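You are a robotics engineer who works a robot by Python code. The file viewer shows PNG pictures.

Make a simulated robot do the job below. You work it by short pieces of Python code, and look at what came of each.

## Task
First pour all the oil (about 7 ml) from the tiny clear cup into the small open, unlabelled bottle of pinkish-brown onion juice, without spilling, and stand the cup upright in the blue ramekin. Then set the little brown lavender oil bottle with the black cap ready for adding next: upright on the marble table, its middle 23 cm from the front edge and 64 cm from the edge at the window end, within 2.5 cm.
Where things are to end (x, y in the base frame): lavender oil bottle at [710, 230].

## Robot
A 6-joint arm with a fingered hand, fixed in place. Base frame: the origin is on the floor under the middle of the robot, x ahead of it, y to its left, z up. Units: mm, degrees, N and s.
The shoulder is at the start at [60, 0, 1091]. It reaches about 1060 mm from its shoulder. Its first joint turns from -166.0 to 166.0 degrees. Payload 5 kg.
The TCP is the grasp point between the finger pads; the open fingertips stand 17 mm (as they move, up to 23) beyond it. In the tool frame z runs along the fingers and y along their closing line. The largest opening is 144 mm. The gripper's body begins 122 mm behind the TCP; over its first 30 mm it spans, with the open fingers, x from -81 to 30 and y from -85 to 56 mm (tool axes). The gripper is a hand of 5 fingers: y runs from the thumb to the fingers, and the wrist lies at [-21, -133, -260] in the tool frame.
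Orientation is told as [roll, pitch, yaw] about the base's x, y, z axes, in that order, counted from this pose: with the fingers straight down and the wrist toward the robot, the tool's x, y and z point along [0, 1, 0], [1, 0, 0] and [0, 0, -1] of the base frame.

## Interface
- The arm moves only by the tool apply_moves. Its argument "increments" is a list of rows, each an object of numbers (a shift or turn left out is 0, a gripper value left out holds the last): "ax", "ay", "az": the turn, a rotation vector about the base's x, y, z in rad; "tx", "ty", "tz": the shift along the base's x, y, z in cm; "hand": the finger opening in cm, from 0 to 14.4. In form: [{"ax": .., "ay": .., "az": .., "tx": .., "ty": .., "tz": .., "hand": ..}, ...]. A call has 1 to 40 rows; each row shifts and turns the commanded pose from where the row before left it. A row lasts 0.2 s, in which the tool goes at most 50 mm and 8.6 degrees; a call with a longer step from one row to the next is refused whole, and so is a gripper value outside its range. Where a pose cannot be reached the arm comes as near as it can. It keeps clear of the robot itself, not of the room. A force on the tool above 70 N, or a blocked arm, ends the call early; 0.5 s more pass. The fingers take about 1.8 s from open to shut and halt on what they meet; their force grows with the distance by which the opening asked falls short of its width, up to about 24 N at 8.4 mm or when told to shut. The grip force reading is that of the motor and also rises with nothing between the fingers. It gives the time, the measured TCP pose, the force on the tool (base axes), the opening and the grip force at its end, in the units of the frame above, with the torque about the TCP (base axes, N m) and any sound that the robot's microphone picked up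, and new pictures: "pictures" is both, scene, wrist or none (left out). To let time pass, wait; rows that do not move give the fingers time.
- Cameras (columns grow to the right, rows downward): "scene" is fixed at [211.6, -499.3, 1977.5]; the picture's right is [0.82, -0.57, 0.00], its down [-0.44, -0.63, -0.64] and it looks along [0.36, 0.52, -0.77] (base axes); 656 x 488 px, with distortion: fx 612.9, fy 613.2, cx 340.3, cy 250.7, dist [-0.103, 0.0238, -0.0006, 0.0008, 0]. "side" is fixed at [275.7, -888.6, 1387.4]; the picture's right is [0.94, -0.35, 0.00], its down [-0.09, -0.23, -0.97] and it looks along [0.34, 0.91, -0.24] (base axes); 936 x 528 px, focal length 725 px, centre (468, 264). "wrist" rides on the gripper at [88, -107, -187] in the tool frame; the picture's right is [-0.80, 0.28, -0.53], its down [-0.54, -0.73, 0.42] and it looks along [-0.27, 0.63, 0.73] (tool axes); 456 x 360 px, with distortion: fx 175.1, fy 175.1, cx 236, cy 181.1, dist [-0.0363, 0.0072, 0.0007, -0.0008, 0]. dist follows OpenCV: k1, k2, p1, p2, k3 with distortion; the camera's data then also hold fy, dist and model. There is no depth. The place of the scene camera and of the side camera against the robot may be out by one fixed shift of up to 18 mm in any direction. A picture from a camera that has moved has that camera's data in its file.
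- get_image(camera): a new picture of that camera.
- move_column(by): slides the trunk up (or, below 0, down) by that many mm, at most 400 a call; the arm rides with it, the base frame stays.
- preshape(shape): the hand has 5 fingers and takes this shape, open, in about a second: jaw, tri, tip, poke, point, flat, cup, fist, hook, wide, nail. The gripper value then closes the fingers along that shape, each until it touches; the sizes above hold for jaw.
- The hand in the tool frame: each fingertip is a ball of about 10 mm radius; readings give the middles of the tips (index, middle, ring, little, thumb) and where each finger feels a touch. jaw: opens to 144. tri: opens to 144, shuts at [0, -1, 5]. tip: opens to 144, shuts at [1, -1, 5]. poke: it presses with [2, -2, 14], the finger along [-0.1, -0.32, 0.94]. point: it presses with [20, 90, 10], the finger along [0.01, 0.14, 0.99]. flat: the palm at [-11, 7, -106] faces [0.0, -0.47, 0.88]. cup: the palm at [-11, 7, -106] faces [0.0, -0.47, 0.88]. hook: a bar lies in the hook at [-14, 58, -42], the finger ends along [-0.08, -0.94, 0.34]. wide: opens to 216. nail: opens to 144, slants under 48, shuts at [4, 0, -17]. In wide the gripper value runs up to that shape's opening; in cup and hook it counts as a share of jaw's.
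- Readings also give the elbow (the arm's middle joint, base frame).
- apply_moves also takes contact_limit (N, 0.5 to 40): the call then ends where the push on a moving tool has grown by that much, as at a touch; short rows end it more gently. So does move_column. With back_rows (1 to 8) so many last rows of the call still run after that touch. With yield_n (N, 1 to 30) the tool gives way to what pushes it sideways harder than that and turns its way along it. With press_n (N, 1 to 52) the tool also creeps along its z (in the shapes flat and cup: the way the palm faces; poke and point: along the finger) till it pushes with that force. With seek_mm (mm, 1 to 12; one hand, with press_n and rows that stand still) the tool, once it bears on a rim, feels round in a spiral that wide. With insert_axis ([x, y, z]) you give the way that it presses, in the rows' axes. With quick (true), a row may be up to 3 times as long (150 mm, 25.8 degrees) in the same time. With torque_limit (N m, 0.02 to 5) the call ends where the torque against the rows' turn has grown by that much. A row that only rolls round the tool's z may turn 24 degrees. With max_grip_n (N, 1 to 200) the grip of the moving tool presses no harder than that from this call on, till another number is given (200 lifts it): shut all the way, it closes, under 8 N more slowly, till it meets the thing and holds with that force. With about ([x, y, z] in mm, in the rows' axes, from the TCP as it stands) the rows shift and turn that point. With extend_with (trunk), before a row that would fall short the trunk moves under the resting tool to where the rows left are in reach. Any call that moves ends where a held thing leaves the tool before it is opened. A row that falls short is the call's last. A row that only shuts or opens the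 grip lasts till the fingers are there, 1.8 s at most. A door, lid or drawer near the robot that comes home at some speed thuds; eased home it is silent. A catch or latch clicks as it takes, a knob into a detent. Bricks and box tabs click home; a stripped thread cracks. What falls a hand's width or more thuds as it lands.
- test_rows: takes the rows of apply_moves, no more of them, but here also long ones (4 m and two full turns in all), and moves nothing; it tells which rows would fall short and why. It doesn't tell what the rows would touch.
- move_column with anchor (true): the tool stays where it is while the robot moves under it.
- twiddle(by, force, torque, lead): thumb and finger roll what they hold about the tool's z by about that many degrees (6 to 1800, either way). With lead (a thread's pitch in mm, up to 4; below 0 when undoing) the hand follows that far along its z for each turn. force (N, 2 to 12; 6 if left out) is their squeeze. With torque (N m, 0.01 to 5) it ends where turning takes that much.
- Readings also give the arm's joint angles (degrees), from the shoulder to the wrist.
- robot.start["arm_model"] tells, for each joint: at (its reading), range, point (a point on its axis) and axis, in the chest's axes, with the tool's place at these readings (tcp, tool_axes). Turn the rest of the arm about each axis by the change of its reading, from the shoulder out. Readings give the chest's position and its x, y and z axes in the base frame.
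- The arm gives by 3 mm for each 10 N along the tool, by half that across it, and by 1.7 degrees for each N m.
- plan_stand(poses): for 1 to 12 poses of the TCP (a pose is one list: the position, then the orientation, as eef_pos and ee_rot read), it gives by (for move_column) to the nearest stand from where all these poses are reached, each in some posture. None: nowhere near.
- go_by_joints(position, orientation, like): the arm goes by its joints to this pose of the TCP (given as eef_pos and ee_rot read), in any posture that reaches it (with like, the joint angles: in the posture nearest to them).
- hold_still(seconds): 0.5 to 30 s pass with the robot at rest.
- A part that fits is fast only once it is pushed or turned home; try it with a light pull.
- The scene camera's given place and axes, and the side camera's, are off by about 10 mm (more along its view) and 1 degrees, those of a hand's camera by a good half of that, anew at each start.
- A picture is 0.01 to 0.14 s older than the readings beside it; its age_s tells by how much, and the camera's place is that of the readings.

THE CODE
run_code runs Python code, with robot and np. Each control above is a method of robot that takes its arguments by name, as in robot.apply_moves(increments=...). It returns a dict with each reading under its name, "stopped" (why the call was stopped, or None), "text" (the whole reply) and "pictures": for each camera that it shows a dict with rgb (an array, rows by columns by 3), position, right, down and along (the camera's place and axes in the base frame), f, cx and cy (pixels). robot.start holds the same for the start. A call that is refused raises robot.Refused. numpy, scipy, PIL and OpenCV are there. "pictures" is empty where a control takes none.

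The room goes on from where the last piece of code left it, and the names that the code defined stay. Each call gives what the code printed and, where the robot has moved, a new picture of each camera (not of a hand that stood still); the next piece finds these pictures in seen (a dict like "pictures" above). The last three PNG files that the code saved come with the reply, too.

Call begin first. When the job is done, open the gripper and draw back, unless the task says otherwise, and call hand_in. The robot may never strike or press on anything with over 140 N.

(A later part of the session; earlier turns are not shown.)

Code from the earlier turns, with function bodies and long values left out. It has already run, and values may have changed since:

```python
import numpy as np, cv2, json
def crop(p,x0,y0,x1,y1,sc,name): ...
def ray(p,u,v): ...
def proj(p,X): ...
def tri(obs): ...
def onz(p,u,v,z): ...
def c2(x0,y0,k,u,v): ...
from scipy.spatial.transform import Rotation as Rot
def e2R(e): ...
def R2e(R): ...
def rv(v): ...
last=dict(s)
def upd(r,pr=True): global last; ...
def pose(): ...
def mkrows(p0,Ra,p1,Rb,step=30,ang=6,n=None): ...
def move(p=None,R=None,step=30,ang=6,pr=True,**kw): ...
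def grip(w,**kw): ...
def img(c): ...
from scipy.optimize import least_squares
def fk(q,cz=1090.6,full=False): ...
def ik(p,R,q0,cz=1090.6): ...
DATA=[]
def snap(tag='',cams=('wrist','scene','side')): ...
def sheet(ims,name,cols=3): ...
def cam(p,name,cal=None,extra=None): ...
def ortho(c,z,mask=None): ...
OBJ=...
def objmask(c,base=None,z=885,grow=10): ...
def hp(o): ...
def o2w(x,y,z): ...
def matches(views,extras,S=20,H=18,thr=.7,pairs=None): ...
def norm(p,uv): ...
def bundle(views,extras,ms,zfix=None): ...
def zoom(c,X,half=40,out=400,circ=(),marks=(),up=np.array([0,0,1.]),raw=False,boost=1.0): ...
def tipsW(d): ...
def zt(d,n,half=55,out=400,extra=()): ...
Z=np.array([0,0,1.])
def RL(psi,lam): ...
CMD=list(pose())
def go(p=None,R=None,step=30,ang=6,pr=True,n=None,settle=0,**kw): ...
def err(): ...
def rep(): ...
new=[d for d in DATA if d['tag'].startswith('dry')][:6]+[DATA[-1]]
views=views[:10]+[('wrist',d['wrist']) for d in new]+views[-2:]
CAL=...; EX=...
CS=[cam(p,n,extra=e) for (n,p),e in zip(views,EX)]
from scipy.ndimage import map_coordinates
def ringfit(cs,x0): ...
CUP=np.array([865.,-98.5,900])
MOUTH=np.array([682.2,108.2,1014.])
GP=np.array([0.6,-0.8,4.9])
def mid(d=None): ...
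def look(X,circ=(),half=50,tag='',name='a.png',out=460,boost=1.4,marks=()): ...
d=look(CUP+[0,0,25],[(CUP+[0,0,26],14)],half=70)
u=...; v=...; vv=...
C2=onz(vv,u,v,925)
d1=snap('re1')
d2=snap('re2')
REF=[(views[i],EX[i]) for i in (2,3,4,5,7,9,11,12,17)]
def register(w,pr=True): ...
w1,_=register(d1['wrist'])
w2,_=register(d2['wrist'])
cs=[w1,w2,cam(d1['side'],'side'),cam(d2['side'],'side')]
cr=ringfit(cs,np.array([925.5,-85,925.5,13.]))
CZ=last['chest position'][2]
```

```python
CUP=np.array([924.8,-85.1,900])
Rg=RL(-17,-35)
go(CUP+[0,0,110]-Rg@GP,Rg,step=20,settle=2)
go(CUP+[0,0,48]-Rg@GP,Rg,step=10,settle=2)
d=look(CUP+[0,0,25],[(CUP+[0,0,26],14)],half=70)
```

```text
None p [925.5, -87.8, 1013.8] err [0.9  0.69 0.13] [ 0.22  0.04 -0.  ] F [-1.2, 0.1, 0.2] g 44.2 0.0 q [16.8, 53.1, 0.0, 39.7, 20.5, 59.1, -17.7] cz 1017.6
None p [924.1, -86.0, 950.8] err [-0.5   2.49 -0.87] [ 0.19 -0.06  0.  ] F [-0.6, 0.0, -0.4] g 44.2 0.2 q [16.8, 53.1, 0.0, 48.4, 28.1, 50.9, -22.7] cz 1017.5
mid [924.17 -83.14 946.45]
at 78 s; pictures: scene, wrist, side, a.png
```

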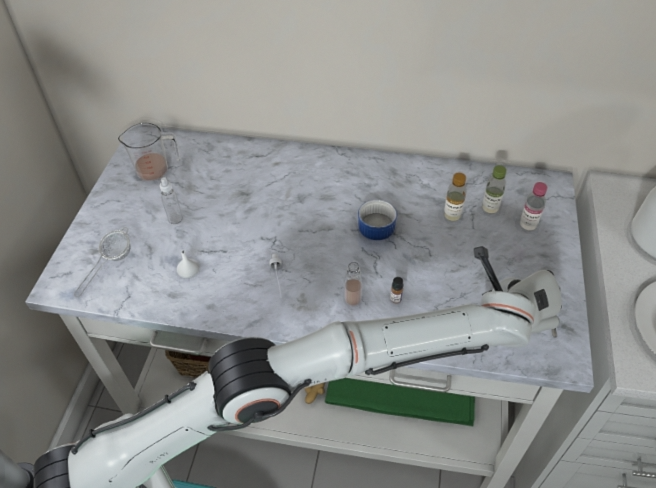

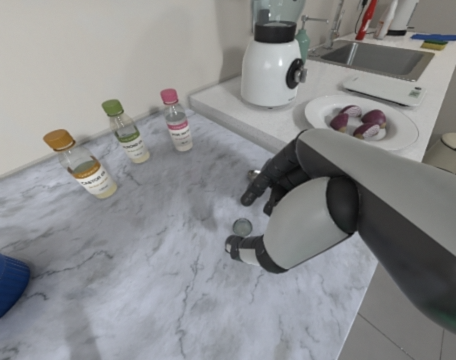

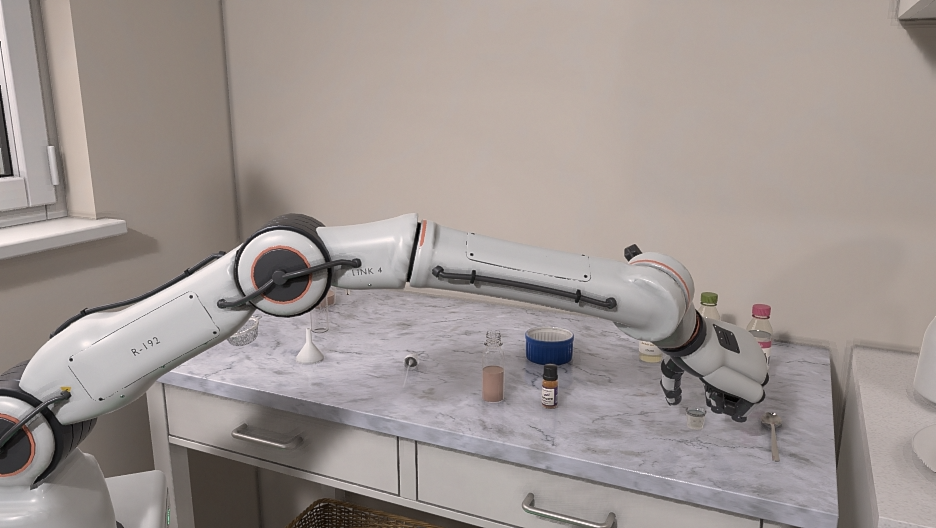

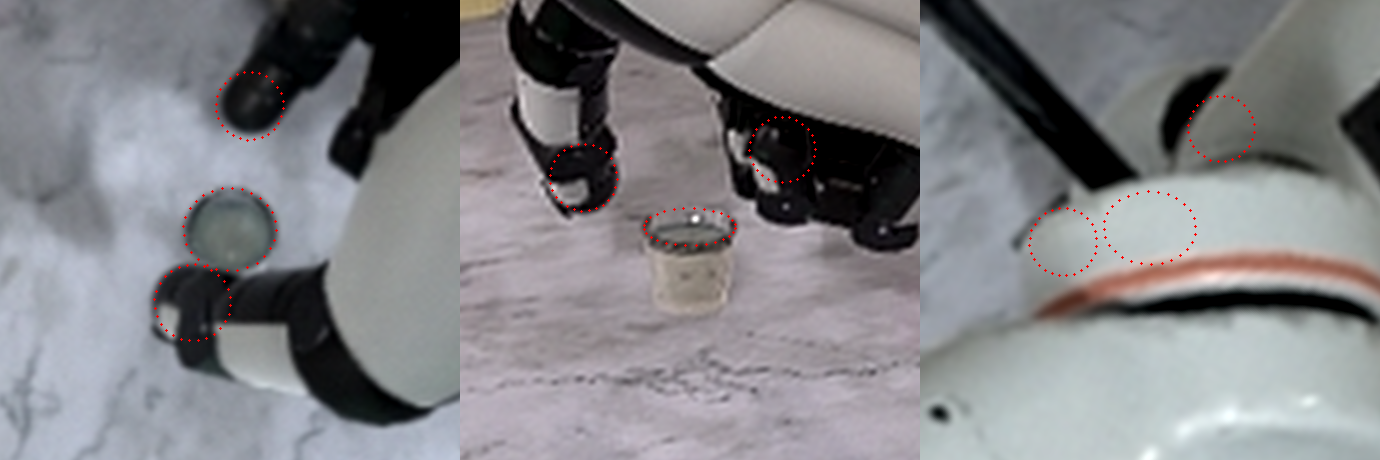

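```python
WD=DATA[1:11]+new
Ts=[];Rs=[]
for dd,c in zip(WD,CS[:17]):
    Rc=np.stack([c['right'],c['down'],c['along']],1)
    Ts.append(dd['R'].T@(c['position']-dd['p']));Rs.append(dd['R'].T@Rc)
HE_t=np.mean(Ts,0);HE_R=Rot.from_matrix(np.array(Rs)).mean().as_matrix();print(HE_t,np.std(Ts,0))
def handpose(c):
    Rc=np.stack([c['right'],c['down'],c['along']],1);R=Rc@HE_R.T;return c['position']-R@HE_t,R
print(np.array([handpose(c)[0]-dd['p'] for dd,c in zip(WD,CS[:17])]).T)
def wcam(dd):
    c=dict(dd['wrist']);Rc=dd['R']@HE_R;c.update(position=dd['p']+dd['R']@HE_t,right=Rc[:,0],down=Rc[:,1],along=Rc[:,2]);return c
def look(X,circ=(),half=50,tag='',name='a.png',out=460,boost=1.4,marks=(),tips=True):
    d=snap(tag);T=tipsW(d)[[0,4]];ims=[]
    for n in ('wrist','side','scene'):
        c=cam(d[n],n) if n!='wrist' else wcam(d)
        ims.append(zoom(c,X,half,out,circ=([(t,10,(t-c['position'])/np.linalg.norm(t-c['position'])) for t in T] if tips else [])+list(circ),boost=boost,marks=marks))
    sheet(ims,name);print('mid',mid(d));return d
go(CUP+[0,0,21]-Rg@GP,Rg,step=4,settle=2,contact_limit=3)
d=look(CUP+[0,0,15],[(CUP+[0,0,26],14)],half=50)
```

```text
[  93.57 -109.19 -181.64] [0.62 0.58 0.79]
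[[ 1.19  0.09 -0.52 -0.04 -0.01  0.42 -0.25 -0.31 -0.32 -0.58  0.23 -0.08 -0.44  0.41  0.08  0.47  0.77]
 [-0.12 -0.14 -0.71  0.57 -0.08 -0.45  0.42 -0.87 -0.68  1.17  0.44 -0.51 -0.78  0.51 -0.05 -0.42 -1.36]
 [ 0.4   0.24 -0.3   0.76  0.59  0.35 -0.59 -0.55 -0.45  1.3  -0.59 -0.25  0.13 -0.74 -0.45 -0.82  0.54]]
None p [925.2, -88.1, 923.1] err [ 0.6   0.39 -1.57] [ 0.1  -0.03 -0.1 ] F [-0.3, -0.2, -0.6] g 44.2 0.0 q [16.9, 54.3, 0.0, 50.3, 31.0, 48.3, -25.1] cz 1017.5
mid [925.27 -84.94 918.95]
at 81 s; pictures: scene, wrist, side, a.png
```

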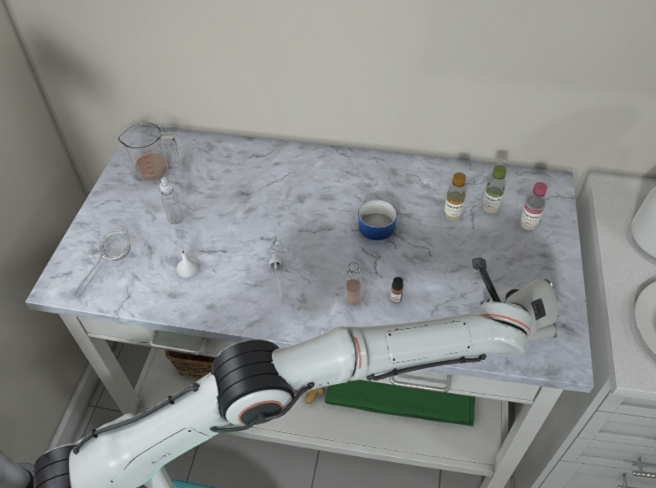

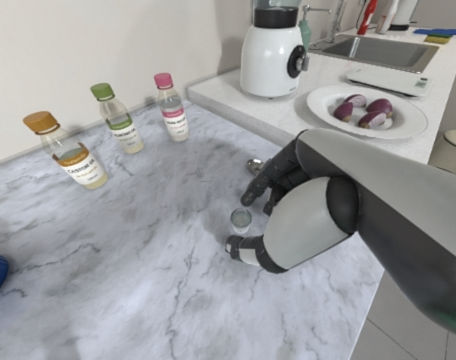

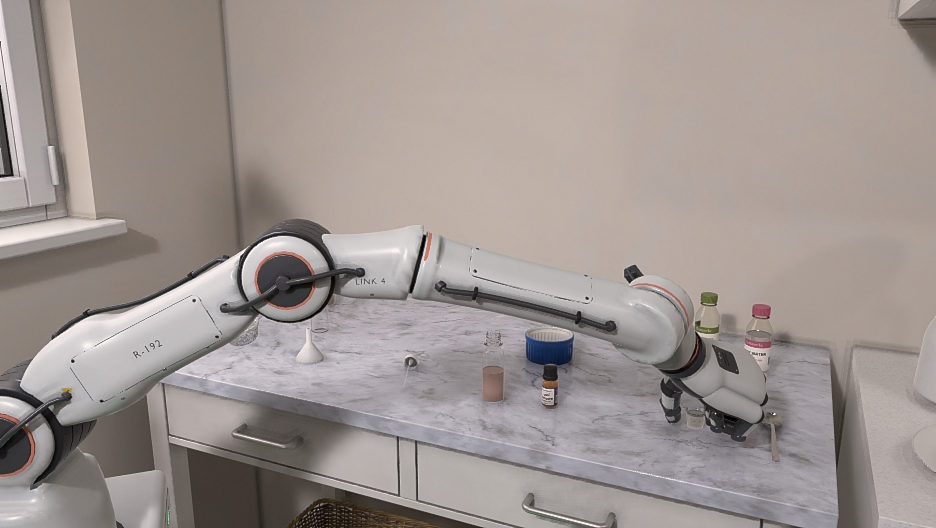

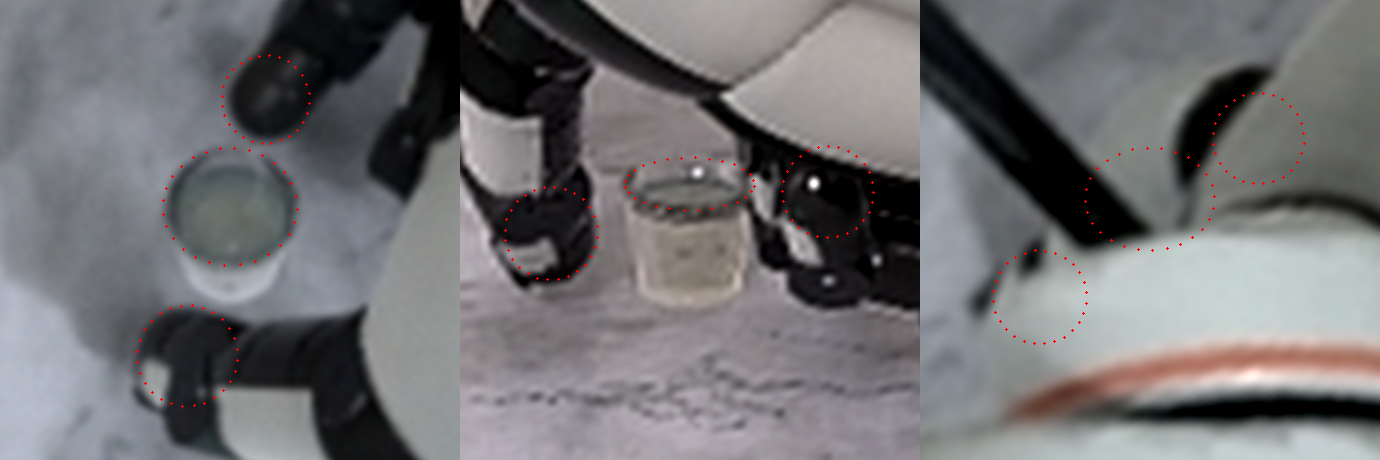

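```python
go(CMD[0]+[-.3,-.1,-3],step=1.5,settle=2,contact_limit=3)
upd(robot.apply_moves(increments=[dict(hand=3.3),{},{}],max_grip_n=4));print(last['fingertips'])
d=look(CUP+[0,0,15],[(CUP+[0,0,26],14)],half=40)
c,x=register(d['wrist']);p,R=handpose(c);print(p+R@((d['tips'][0]+d['tips'][4])/2))
```

```text
None p [924.6, -86.2, 921.3] err [ 0.3   2.39 -0.37] [ 0.1  -0.03 -0.1 ] F [0.7, 0.2, 0.2] g 44.2 0.1 q [16.9, 54.4, 0.0, 50.3, 31.1, 48.2, -25.1] cz 1017.5
{'stopped': None, 'clock': 83.2, 'eef_pos': [924.6, -86.2, 921.3], 'ee_rot': [35.1, 0.0, -17.1], 'contact_force': [-0.6, 0.5, 0.6], 'grip_width': 30.4, 'grasp_force': 0.0, 'joint angles': [16.9, 54.4, 0.0, 50.3, 31.1, 48.2, -25.1]}
[[0.2, 26.8, 6.3], [-11.7, -5.5, -67.2], [-34.8, -9.9, -78.9], [-52.8, -12.0, -87.9], [-0.1, -27.4, 5.2]]
mid [925.3  -82.91 916.62]
reg 300 0.18 [0.46 0.94 0.02 0.08 0.01 0.05]
[926.06 -83.99 917.66]
at 84 s; pictures: scene, wrist, side, a.png
```

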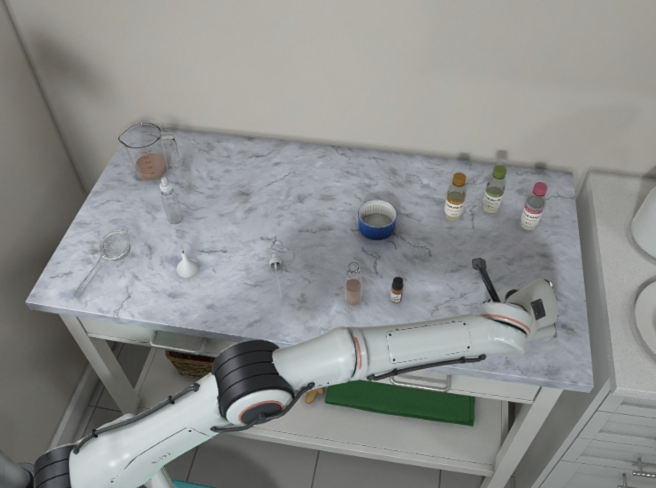

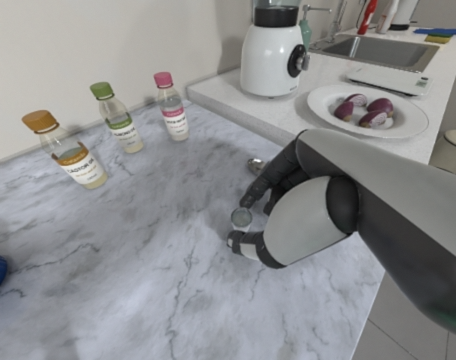

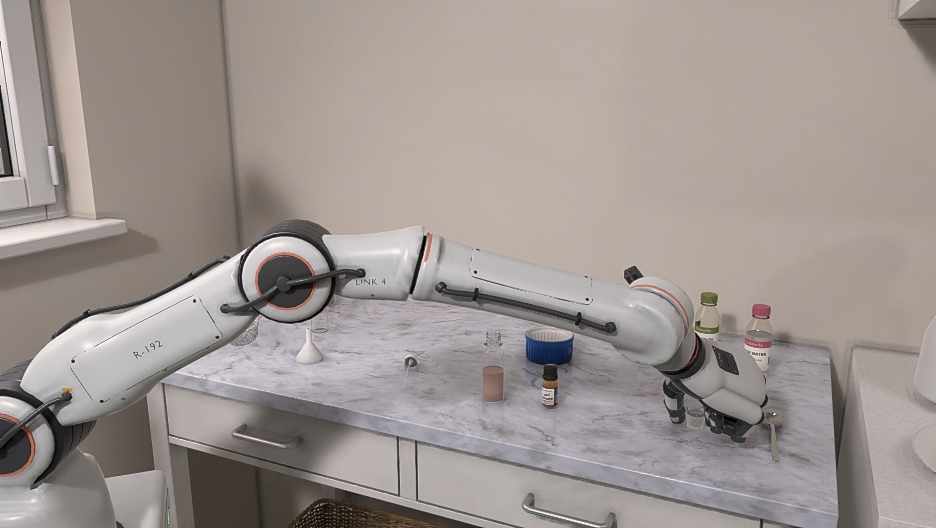

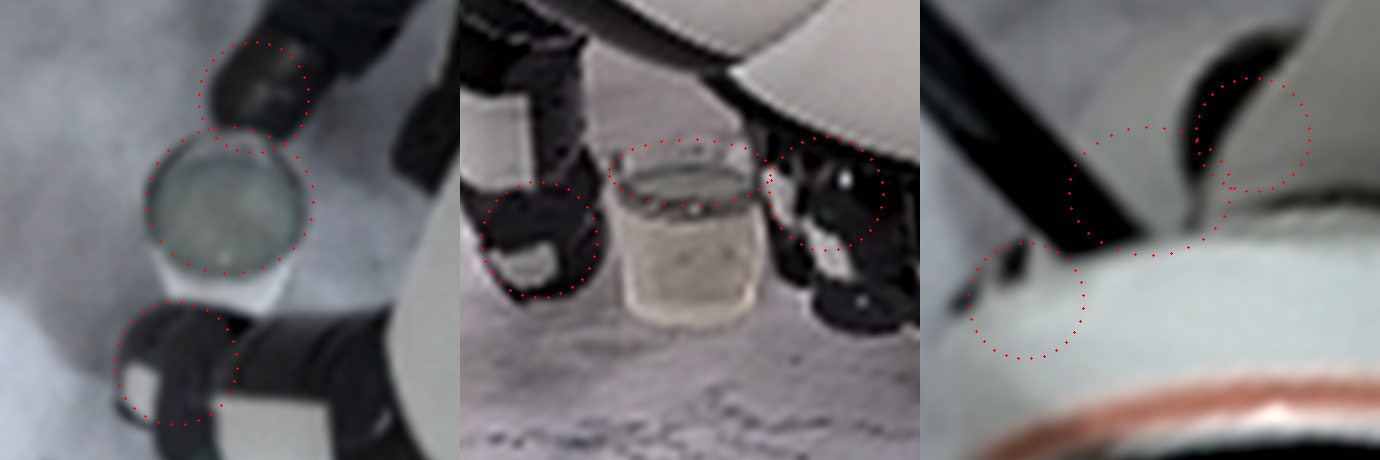

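```python
go(CMD[0]+[-.7,-1.0,-1],step=1.5,settle=2,contact_limit=3)
r=upd(robot.apply_moves(increments=[dict(hand=0),{},{},{}],max_grip_n=4));print(r['text'])
d=look(CUP+[0,0,15],[(CUP+[0,0,26],14)],half=40);dG=d
```

```text
None p [923.5, -89.1, 919.1] err [-0.1   0.49 -1.57] [ 0.1  -0.03 -0.1 ] F [0.8, -0.4, -0.1] g 30.5 0.0 q [17.0, 54.2, 0.0, 50.9, 31.6, 47.9, -25.7] cz 1017.5
{'stopped': None, 'clock': 86.4, 'eef_pos': [923.5, -89.1, 919.2], 'ee_rot': [35.1, 0.0, -17.1], 'contact_force': [-0.1, 0.2, 0.0], 'grip_width': 17.1, 'grasp_force': 3.8, 'joint angles': [17.0, 54.2, 0.0, 50.9, 31.6, 47.9, -25.6]}
clock: 86.4
eef_pos: [923.5, -89.1, 919.2]
ee_rot: [35.1, 0.0, -17.1]
contact_force: [-0.1, 0.2, 0.0]
mean force: [-0.21, 0.01, 0.31]
torque: [0.0, -0.02, -0.01]
grip_width: 17.1
grasp_force: 3.8
shape: tip
fingertips: [[1.4, 18.7, 6.0], [-11.9, -5.0, -77.4], [-34.8, -8.0, -87.6], [-52.0, -8.4, -95.4], [-0.3, -24.4, 5.3]]
touch: [[2.7, 11.5, 5.5], -, -, -, [-0.2, -13.9, 3.9]]
joint angles: [17.0, 54.2, 0.0, 50.9, 31.6, 47.9, -25.6]
elbow: [354.4, -89.9, 1191.3]
joints allow a turn about the tool's z of: [40.0, -40.0]
trunk travel left (down, up): [-425.0, 165.0]
chest position: [2.0, 0.3, 1017.5]
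chest axes: [[1.0, 0.0, -0.0019], [0.0, 1.0, 0.0002], [0.0019, -0.0002, 1.0]]
mid [921.86 -84.73 914.89]
at 87 s; pictures: scene, wrist, side, a.png
```

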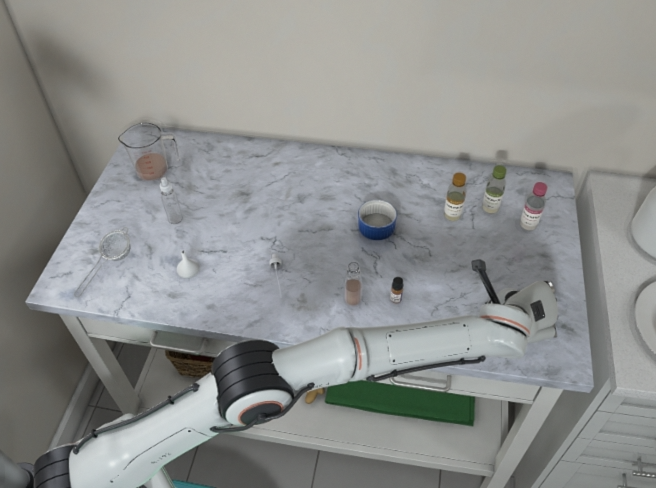

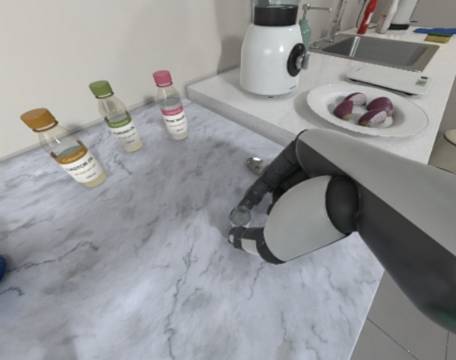

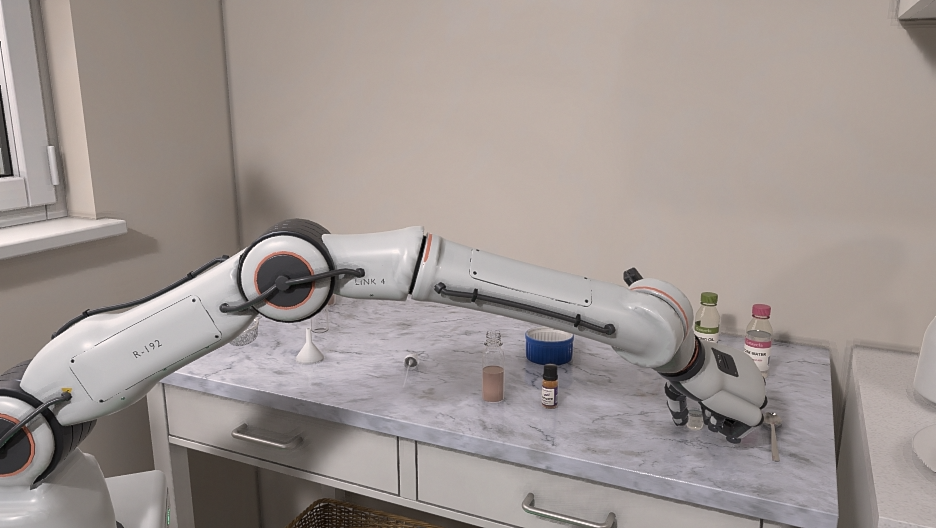

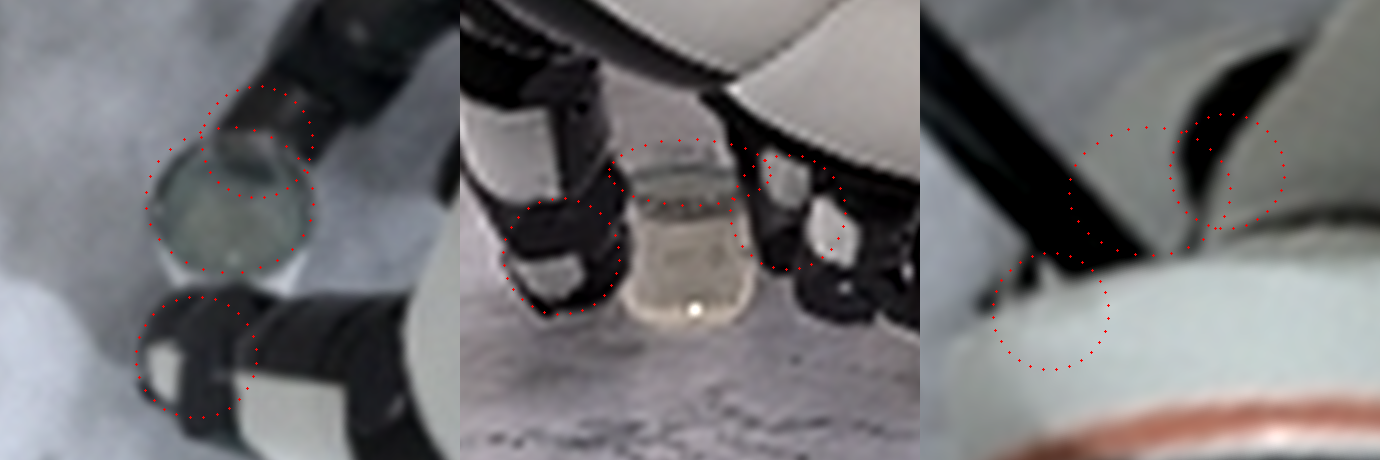

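```python
def smooth(p=None,R=None,T=3.0,pr=True,**kw):
    """minimum-jerk-like move lasting T seconds"""
    p0,Ra=CMD;p=p0 if p is None else np.array(p,float);R=Ra if R is None else R
    n=int(round(T/.2));t=np.linspace(0,1,n+1);sv=t-np.sin(2*np.pi*t)/(2*np.pi);ds=np.diff(sv)
    dd=p-p0;w=Rot.from_matrix(R@Ra.T).as_rotvec()
    rows=[dict(tx=float(dd[0]*k/10),ty=float(dd[1]*k/10),tz=float(dd[2]*k/10),ax=float(w[0]*k),ay=float(w[1]*k),az=float(w[2]*k)) for k in ds]
    assert n<=40
    r=upd(robot.apply_moves(increments=rows,**kw),False)
    CMD[:]=pose() if r['stopped'] else [p.copy(),R.copy()]
    if pr:rep()
    return r
CR_T=dG['R'].T@(CUP+[0,0,26]-dG['p']);CA_T=dG['R'].T@Z;print(CR_T,CA_T)
def cupcirc(p=None,R=None):
    if p is None:p,R=pose()
    return [(p+R@CR_T,13.5,R@CA_T),(p+R@(CR_T-26*CA_T),10.7,R@CA_T)]
smooth(CMD[0]+[0,0,12],T=2)
print(last['touch'],last['fingertips'])
p,R=pose();d=look(p+R@GP,cupcirc(),half=35,tips=False)
```

```text
[ 7.35  0.07 -3.15] [ 0.58 -0.   -0.82]
None p [923.9, -88.7, 929.4] err [ 0.3   0.89 -3.27] [ 0.12  0.07 -0.1 ] F [0.2, -0.2, 0.8] g 17.1 4.0 q [17.0, 53.8, 0.0, 50.1, 30.4, 49.0, -24.7] cz 1017.5
[[1.8, 12.4, 6.3], None, None, None, [-0.3, -13.8, 4.2]] [[1.4, 18.7, 6.0], [-11.9, -5.0, -77.4], [-35.9, -7.8, -88.7], [-52.0, -8.4, -95.4], [-0.3, -24.4, 5.3]]
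mid [922.36 -84.43 925.19]
at 90 s; pictures: scene, wrist, side, a.png
```

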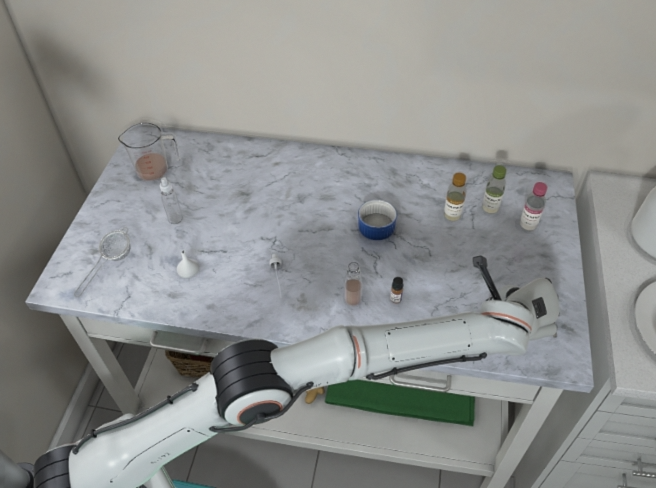

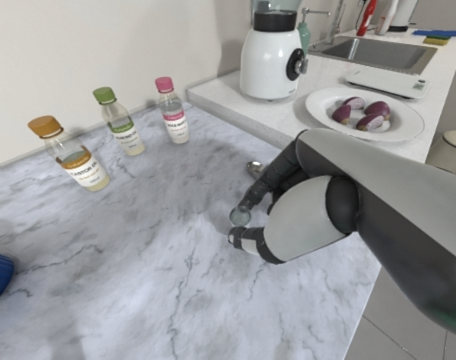

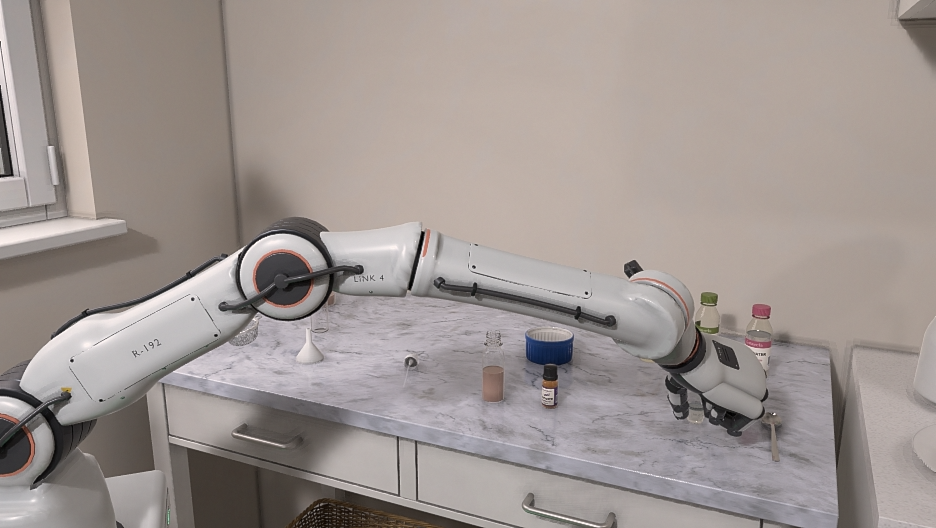

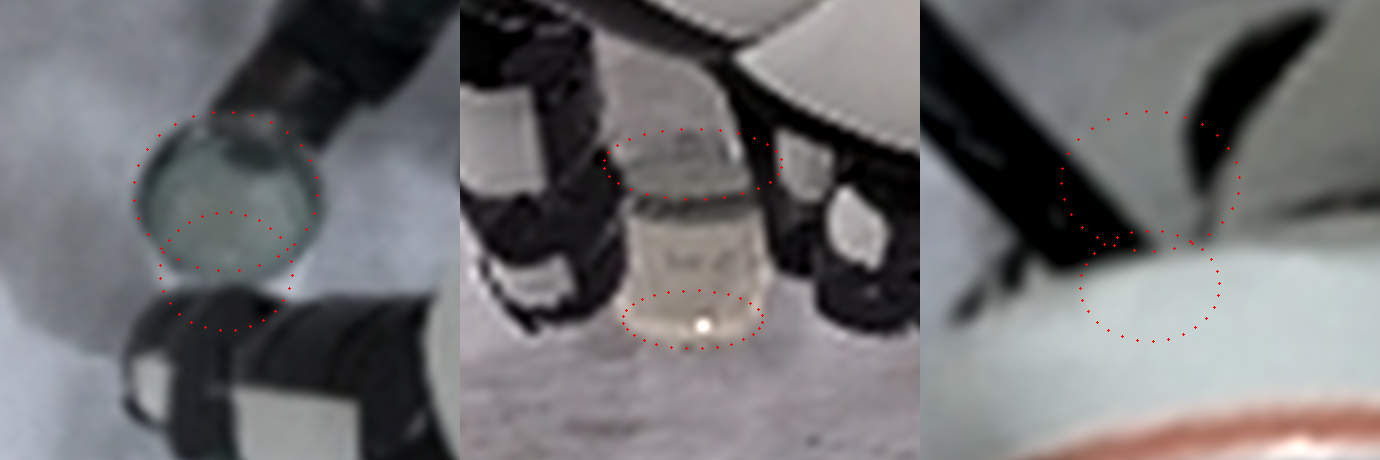

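```python
smooth(CMD[0]+[-20,5,115],T=5)
PSI=30;U=np.array([-np.sin(np.radians(PSI)),np.cos(np.radians(PSI)),0]);Y=np.array([np.cos(np.radians(PSI)),np.sin(np.radians(PSI)),0])
R1=RL(PSI,-35)
smooth(MOUTH-40*U+[0,0,42]-R1@CR_T,R1,T=8)
print(last['touch'],last['fingertips'])
p,R=pose();d=look(p+R@GP+15*U-[0,0,10],cupcirc()+[(MOUTH,10)],half=50,tips=False)
```

```text
None p [904.0, -83.6, 1043.5] err [ 0.4   0.99 -4.17] [ 0.1  -0.03 -0.1 ] F [1.0, -0.3, 0.6] g 17.1 3.7 q [17.1, 46.4, 0.0, 46.9, 21.0, 58.7, -18.3] cz 1017.5
None p [704.4, 71.3, 1046.8] err [ 0.15  1.43 -2.41] [ 0.09  0.05 -0.1 ] F [-0.3, 0.3, 0.7] g 16.7 4.1 q [12.9, 31.2, 0.0, 71.0, 24.6, 88.8, -69.8] cz 1017.5
[[2.4, 11.7, 5.6], None, None, None, [-0.1, -13.6, 4.0]] [[1.4, 18.7, 6.0], [-11.9, -5.0, -77.4], [-35.9, -7.8, -88.7], [-52.0, -8.4, -95.4], [-0.3, -24.4, 5.3]]
mid [ 700.09   73.09 1042.49]
at 104 s; pictures: scene, wrist, side, a.png
```

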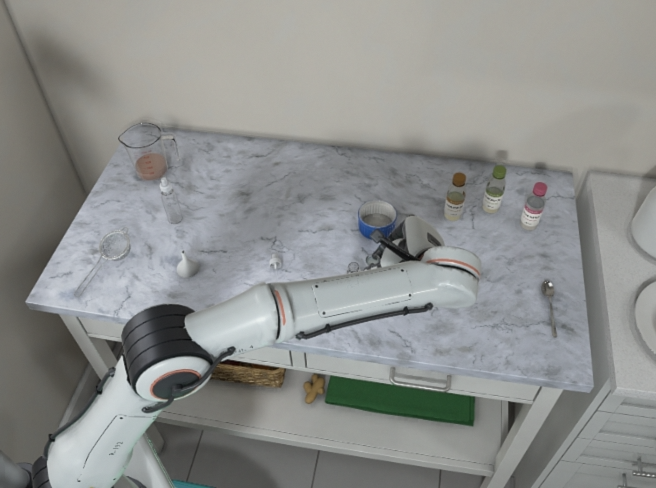

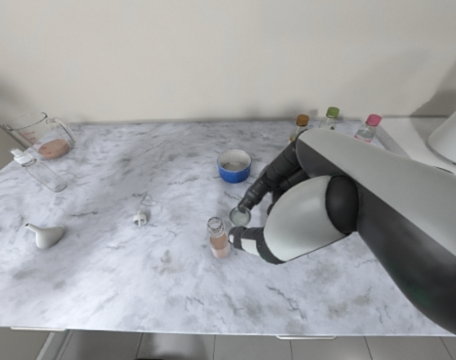

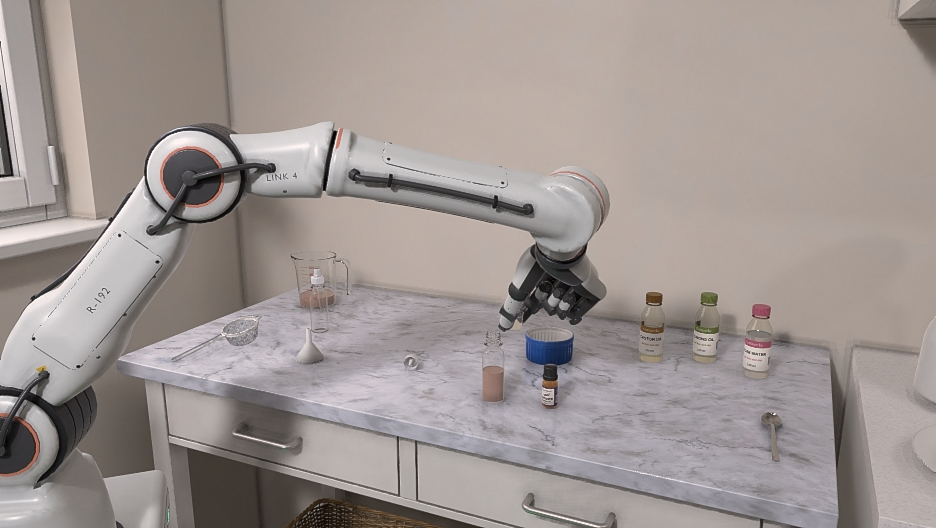

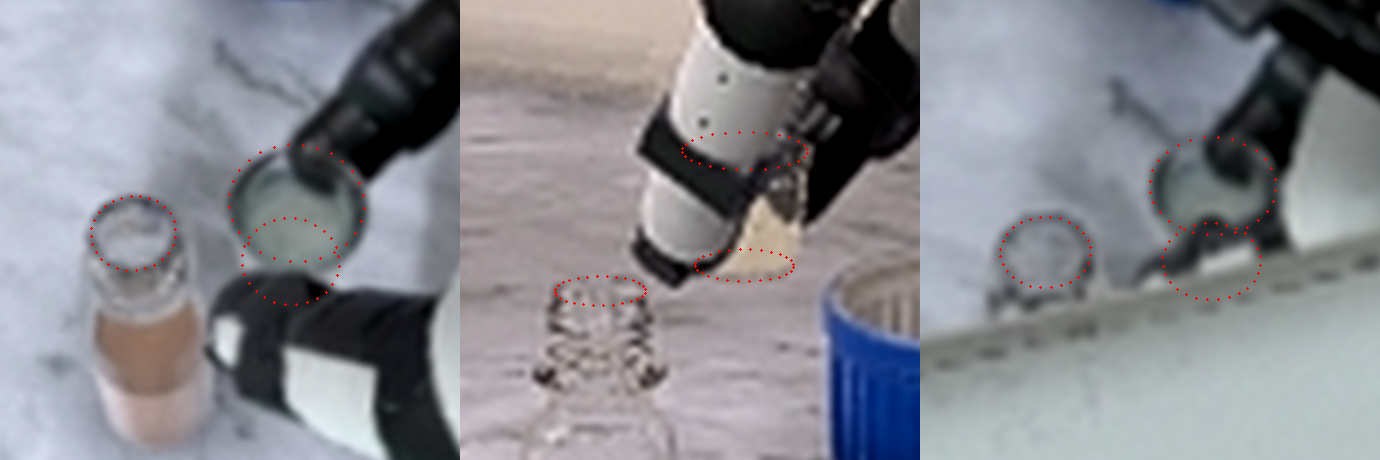

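```python
CR_T=np.array([7.0,-0.8,-2.7]);CE_T=np.array([.819,0,.574]);CA_T=np.array([.574,0,-.819])
LIP_T=CR_T+13.3*CE_T
def cupcirc(p=None,R=None):
    if p is None:p,R=pose()
    return [(p+R@CR_T,13.5,R@CA_T),(p+R@(CR_T-25.3*CA_T),10.7,R@CA_T)]
def hmin(th,uL,cl=2.5):
    t=np.radians(th);a=np.array([np.sin(t),np.cos(t)]);e=np.array([np.cos(t),-np.sin(t)])
    prof=[(0.8,0),(0.8,1.5)]+[(-0.3-s*.095,s) for s in np.linspace(2,25.5,30)]+[(-2.7-k,25.5) for k in range(1,20)]
    P=np.array([r*e-s*a for r,s in prof])
    Bp=np.array([(-11,0),(-9.3,0),(-12,-4),(-12,-10),(11,0),(9.3,0)]+[(k,0) for k in range(-9,10)])
    h=40
    while np.linalg.norm((P+[uL,h])[:,None]-Bp,axis=2).min()>cl:h-=.1
    return h
print([(t,round(hmin(t,-2.5),1)) for t in (0,10,15,20,25,30,40,50,60,70,80,90,110)])
OFF=-np.array([0.2,1.0,-2.5])
def lipose(th,uL,h,yL=0):
    R=RL(PSI,th-35);return MOUTH+uL*U+yL*Y+h*Z-R@LIP_T,R
def lipnow(p=None,R=None):
    if p is None:p,R=pose()
    L=p+R@LIP_T-MOUTH;return np.array([L@U,L@Y,L[2]])
def level(c):
    """column-mean redness profile down the bottle in the side picture"""
    zs=np.arange(935,985,.25);a=MOUTH-c['position'];a[2]=0;a/=np.linalg.norm(a);r=np.cross(a,Z)
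    g=c['rgb'].astype(float);red=(g[...,0]-g[...,2])/(g.sum(2)+1)
    prof=np.mean([map_coordinates(red,proj(c,np.r_[MOUTH[:2],0]+k*r+zs[:,None]*Z).T[::-1],order=1) for k in np.linspace(-7,7,9)],0)
    lo=prof[zs>978].mean();hi=prof[zs<945].mean()
    return round(935+((prof-lo)/(hi-lo)).clip(-.2,1.2).sum()*.25,2)
print([level(cam(dd['side'],'side')) for dd in DATA[-8:]])
p,R=lipose(8,-2.5,32);smooth(p+OFF,R,T=4)
def lookp(tag=''):
    d=look(MOUTH+[0,0,8],cupcirc()+[(MOUTH,10)],half=40,tips=False,tag=tag)
    c,x=register(d['wrist']);print('lip read',lipnow(),'lip cam',lipnow(*handpose(c)),'level',level(cam(d['side'],'side')),last['touch']);return d
d=lookp()
```

```text
[(0, 27.9), (10, 27.1), (15, 26.3), (20, 22.9), (25, 18.7), (30, 15.7), (40, 11.4), (50, 8.5), (60, 6.3), (70, 4.4), (80, 3.5), (90, 3.3), (110, 3.2)]
[np.float64(955.96), np.float64(955.9), np.float64(956.9), np.float64(956.62), np.float64(956.65), np.float64(956.71), np.float64(957.15), np.float64(956.09)]
None p [691.9, 92.2, 1043.1] err [-1.13  2.51 -1.67] [ 0.31  0.06 -0.1 ] F [0.2, 0.8, -0.4] g 16.7 3.9 q [9.3, 24.8, 0.0, 78.5, 23.9, 79.1, -67.6] cz 1017.5
mid [ 687.8    93.45 1038.33]
reg 801 0.21 [-0.91  0.17 -0.29  0.01  0.01 -0.04]
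lip read [-0.49 -0.46 32.92] lip cam [-2.07  0.35 32.94] level 956.02 [[2.2, 11.3, 5.8], None, None, None, [-0.3, -14.0, 4.4]]
at 109 s; pictures: scene, wrist, side, a.png
```

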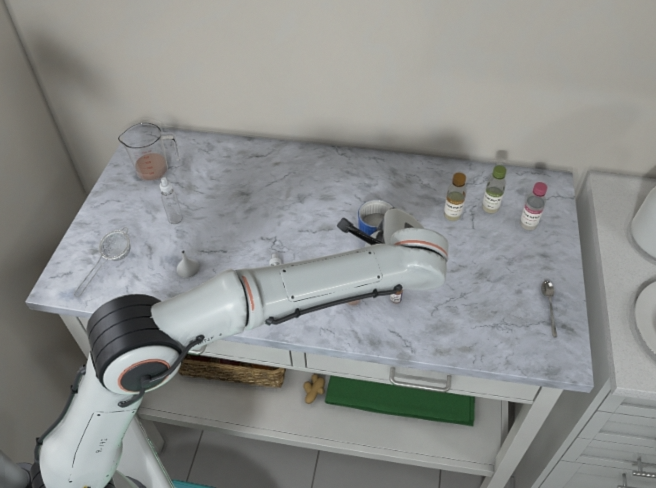

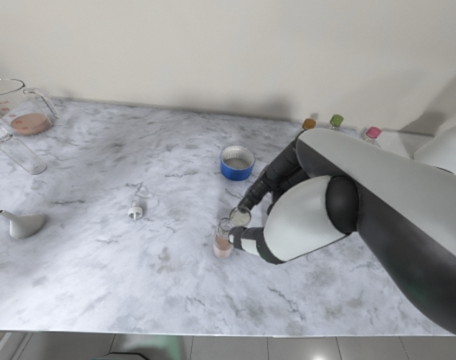

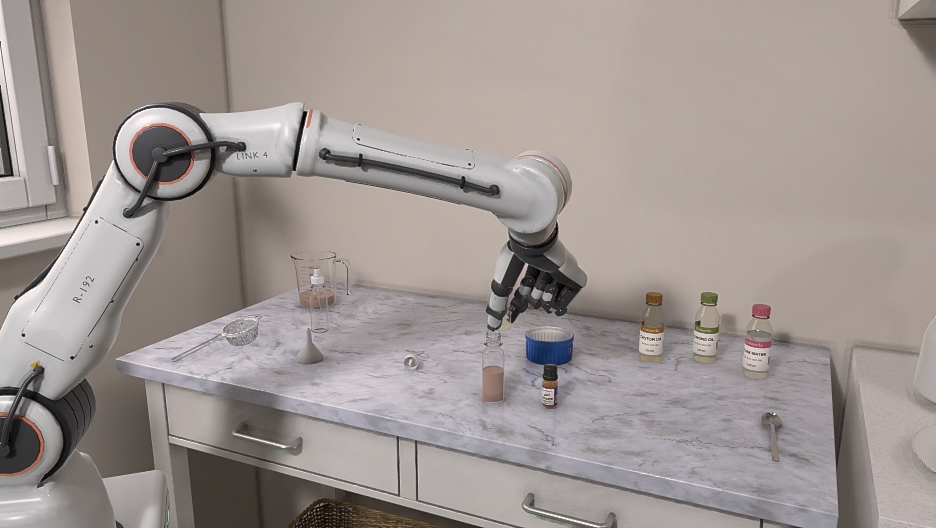

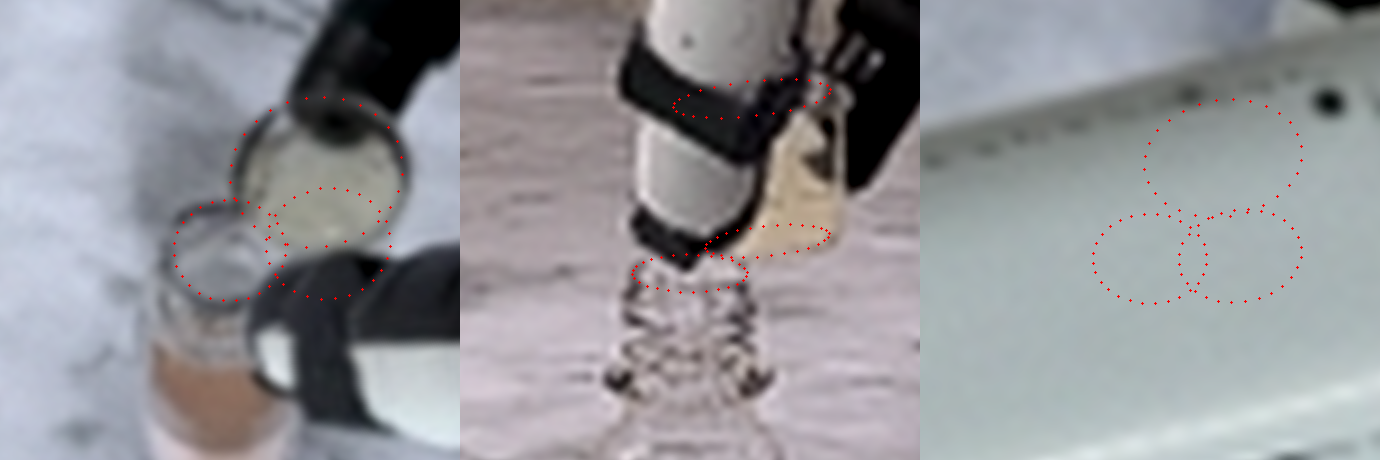

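```python
HIST=[]
def lookp(tag='',name='a.png',show=True):
    d=snap(tag);c,x=register(d['wrist'],False);p,R=handpose(c)
    circ=cupcirc(p,R)+[(MOUTH,10)]
    cs=[c,cam(d['side'],'side'),cam(d['scene'],'scene')]
    d['ims']=[zoom(k,MOUTH+[0,0,5],40,440,circ=circ,boost=1.4) for k in cs]+[zoom(k,MOUTH+[0,0,5],40,440,boost=1.4) for k in cs[:2]]+[zoom(cs[1],MOUTH-[0,0,60],80,440,boost=1.3)]
    if show: sheet(d['ims'],name)
    L=lipnow(p,R);d['lip']=L;d['reg']=c
    print('tilt',round(float(np.degrees(np.arccos((R@CA_T)[2]))),1),'lip read',lipnow(),'lip cam',L,'level',level(cs[1]),'grip',last['grasp_force'],last.get('touch'),last.get('sound'));return d
def pstep(th,uL=-2.5,h=None,T=1.6,gain=.6,**kw):
    global OFF,TH
    if h is None:h=hmin(th,uL)
    p,R=lipose(th,uL,h);r=smooth(p+OFF,R,T=T,pr=False);TH=th
    if r['stopped']:print('STOP',r['text'])
    d=lookp('th%g'%th,**kw);e=d['lip']-[uL,0,h]
    OFF=OFF-gain*(e[0]*U+e[1]*Y+e[2]*Z);print('   want',uL,round(h,1),'err',e,'OFF',OFF);return d
OFF=OFF-.6*(.43*U+.35*Y+.94*Z)
d=pstep(12,h=28,T=2,show=False)
d=pstep(15)
```

```text
tilt 11.7 lip read [-1.64 -1.49 29.94] lip cam [-2.65 -0.26 28.92] level 956.18 grip 4.1 [[2.1, 11.9, 6.1], None, None, None, [-0.5, -14.0, 3.7]] None
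   want -2.5 28 err [-0.15 -0.26  0.92] OFF [-0.16 -1.17  1.38]
tilt 14.9 lip read [-3.73 -1.19 25.31] lip cam [-2.58 -0.85 25.96] level 956.09 grip 4.0 [[1.8, 12.9, 6.0], None, None, None, [0.0, -14.1, 4.4]] None
   want -2.5 26.3 err [-0.08 -0.85 -0.34] OFF [ 0.26 -0.88  1.59]
at 114 s; pictures: scene, wrist, side, a.png
```

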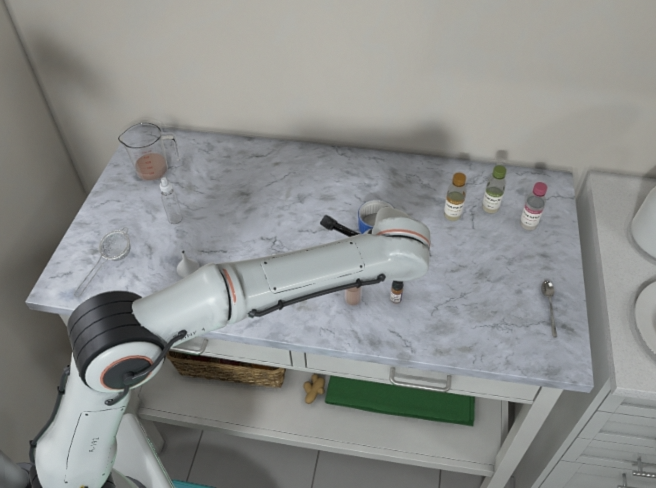

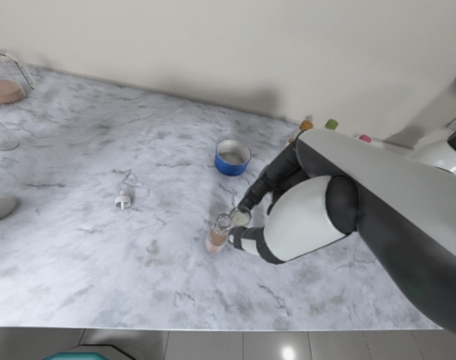

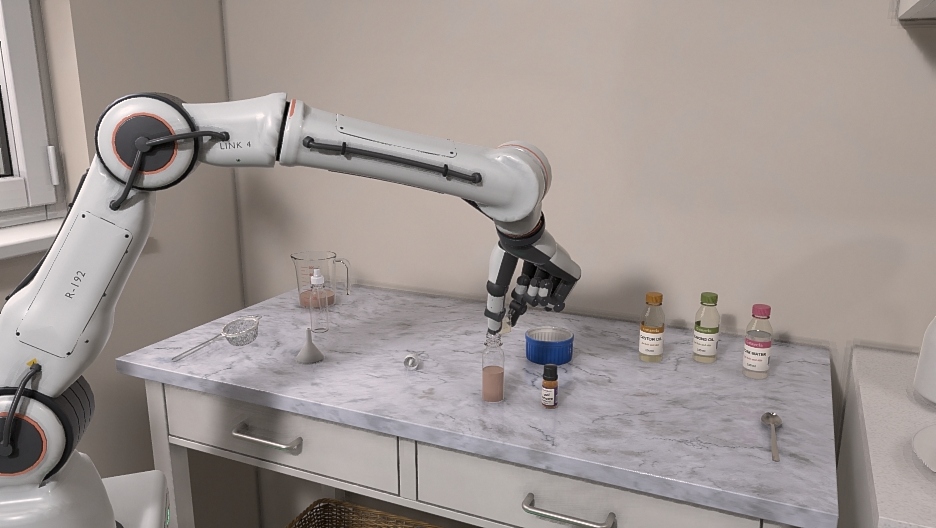

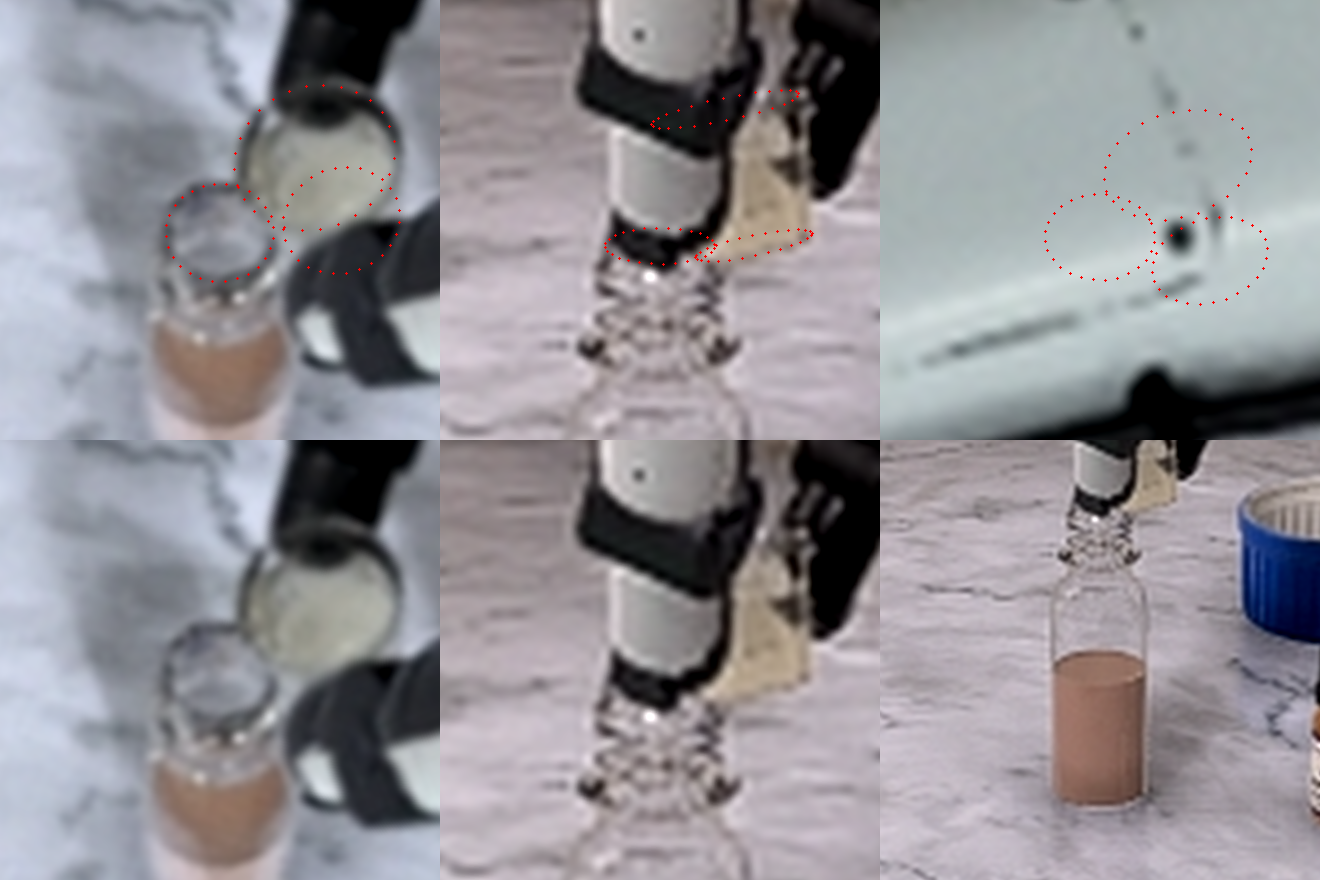

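```python
CR_T=CR_T-.6*CE_T+[0,.4,0];LIP_T=CR_T+13.3*CE_T
D=[]
for th in (18,21,24):
    D.append(pstep(th,show=False))
sheet([im for d in D for im in d['ims'][3:]],'a.png')
```

```text
tilt 18.0 lip read [-2.48 -0.52 25.23] lip cam [-2.44 -0.1  25.12] level 956.01 grip 4.0 [[1.8, 12.4, 6.1], None, None, None, [0.1, -14.1, 3.8]] None
   want -2.5 24.9 err [ 0.06 -0.1   0.22] OFF [ 0.32 -0.88  1.46]
tilt 21.0 lip read [-1.99  0.48 23.49] lip cam [-2.76  0.06 22.81] level 956.31 grip 4.0 [[2.4, 11.9, 6.5], None, None, None, [-0.1, -14.1, 4.1]] None
   want -2.5 22.0 err [-0.26  0.06  0.81] OFF [ 0.22 -0.76  0.97]
tilt 23.8 lip read [-3.98 -0.53 19.78] lip cam [-3.21 -0.24 19.5 ] level 956.19 grip 4.2 [[2.2, 11.9, 5.5], None, None, None, [0.4, -13.4, 3.9]] None
   want -2.5 19.4 err [-0.71 -0.24  0.1 ] OFF [ 0.13 -0.32  0.91]
at 121 s; pictures: scene, wrist, side, a.png
```

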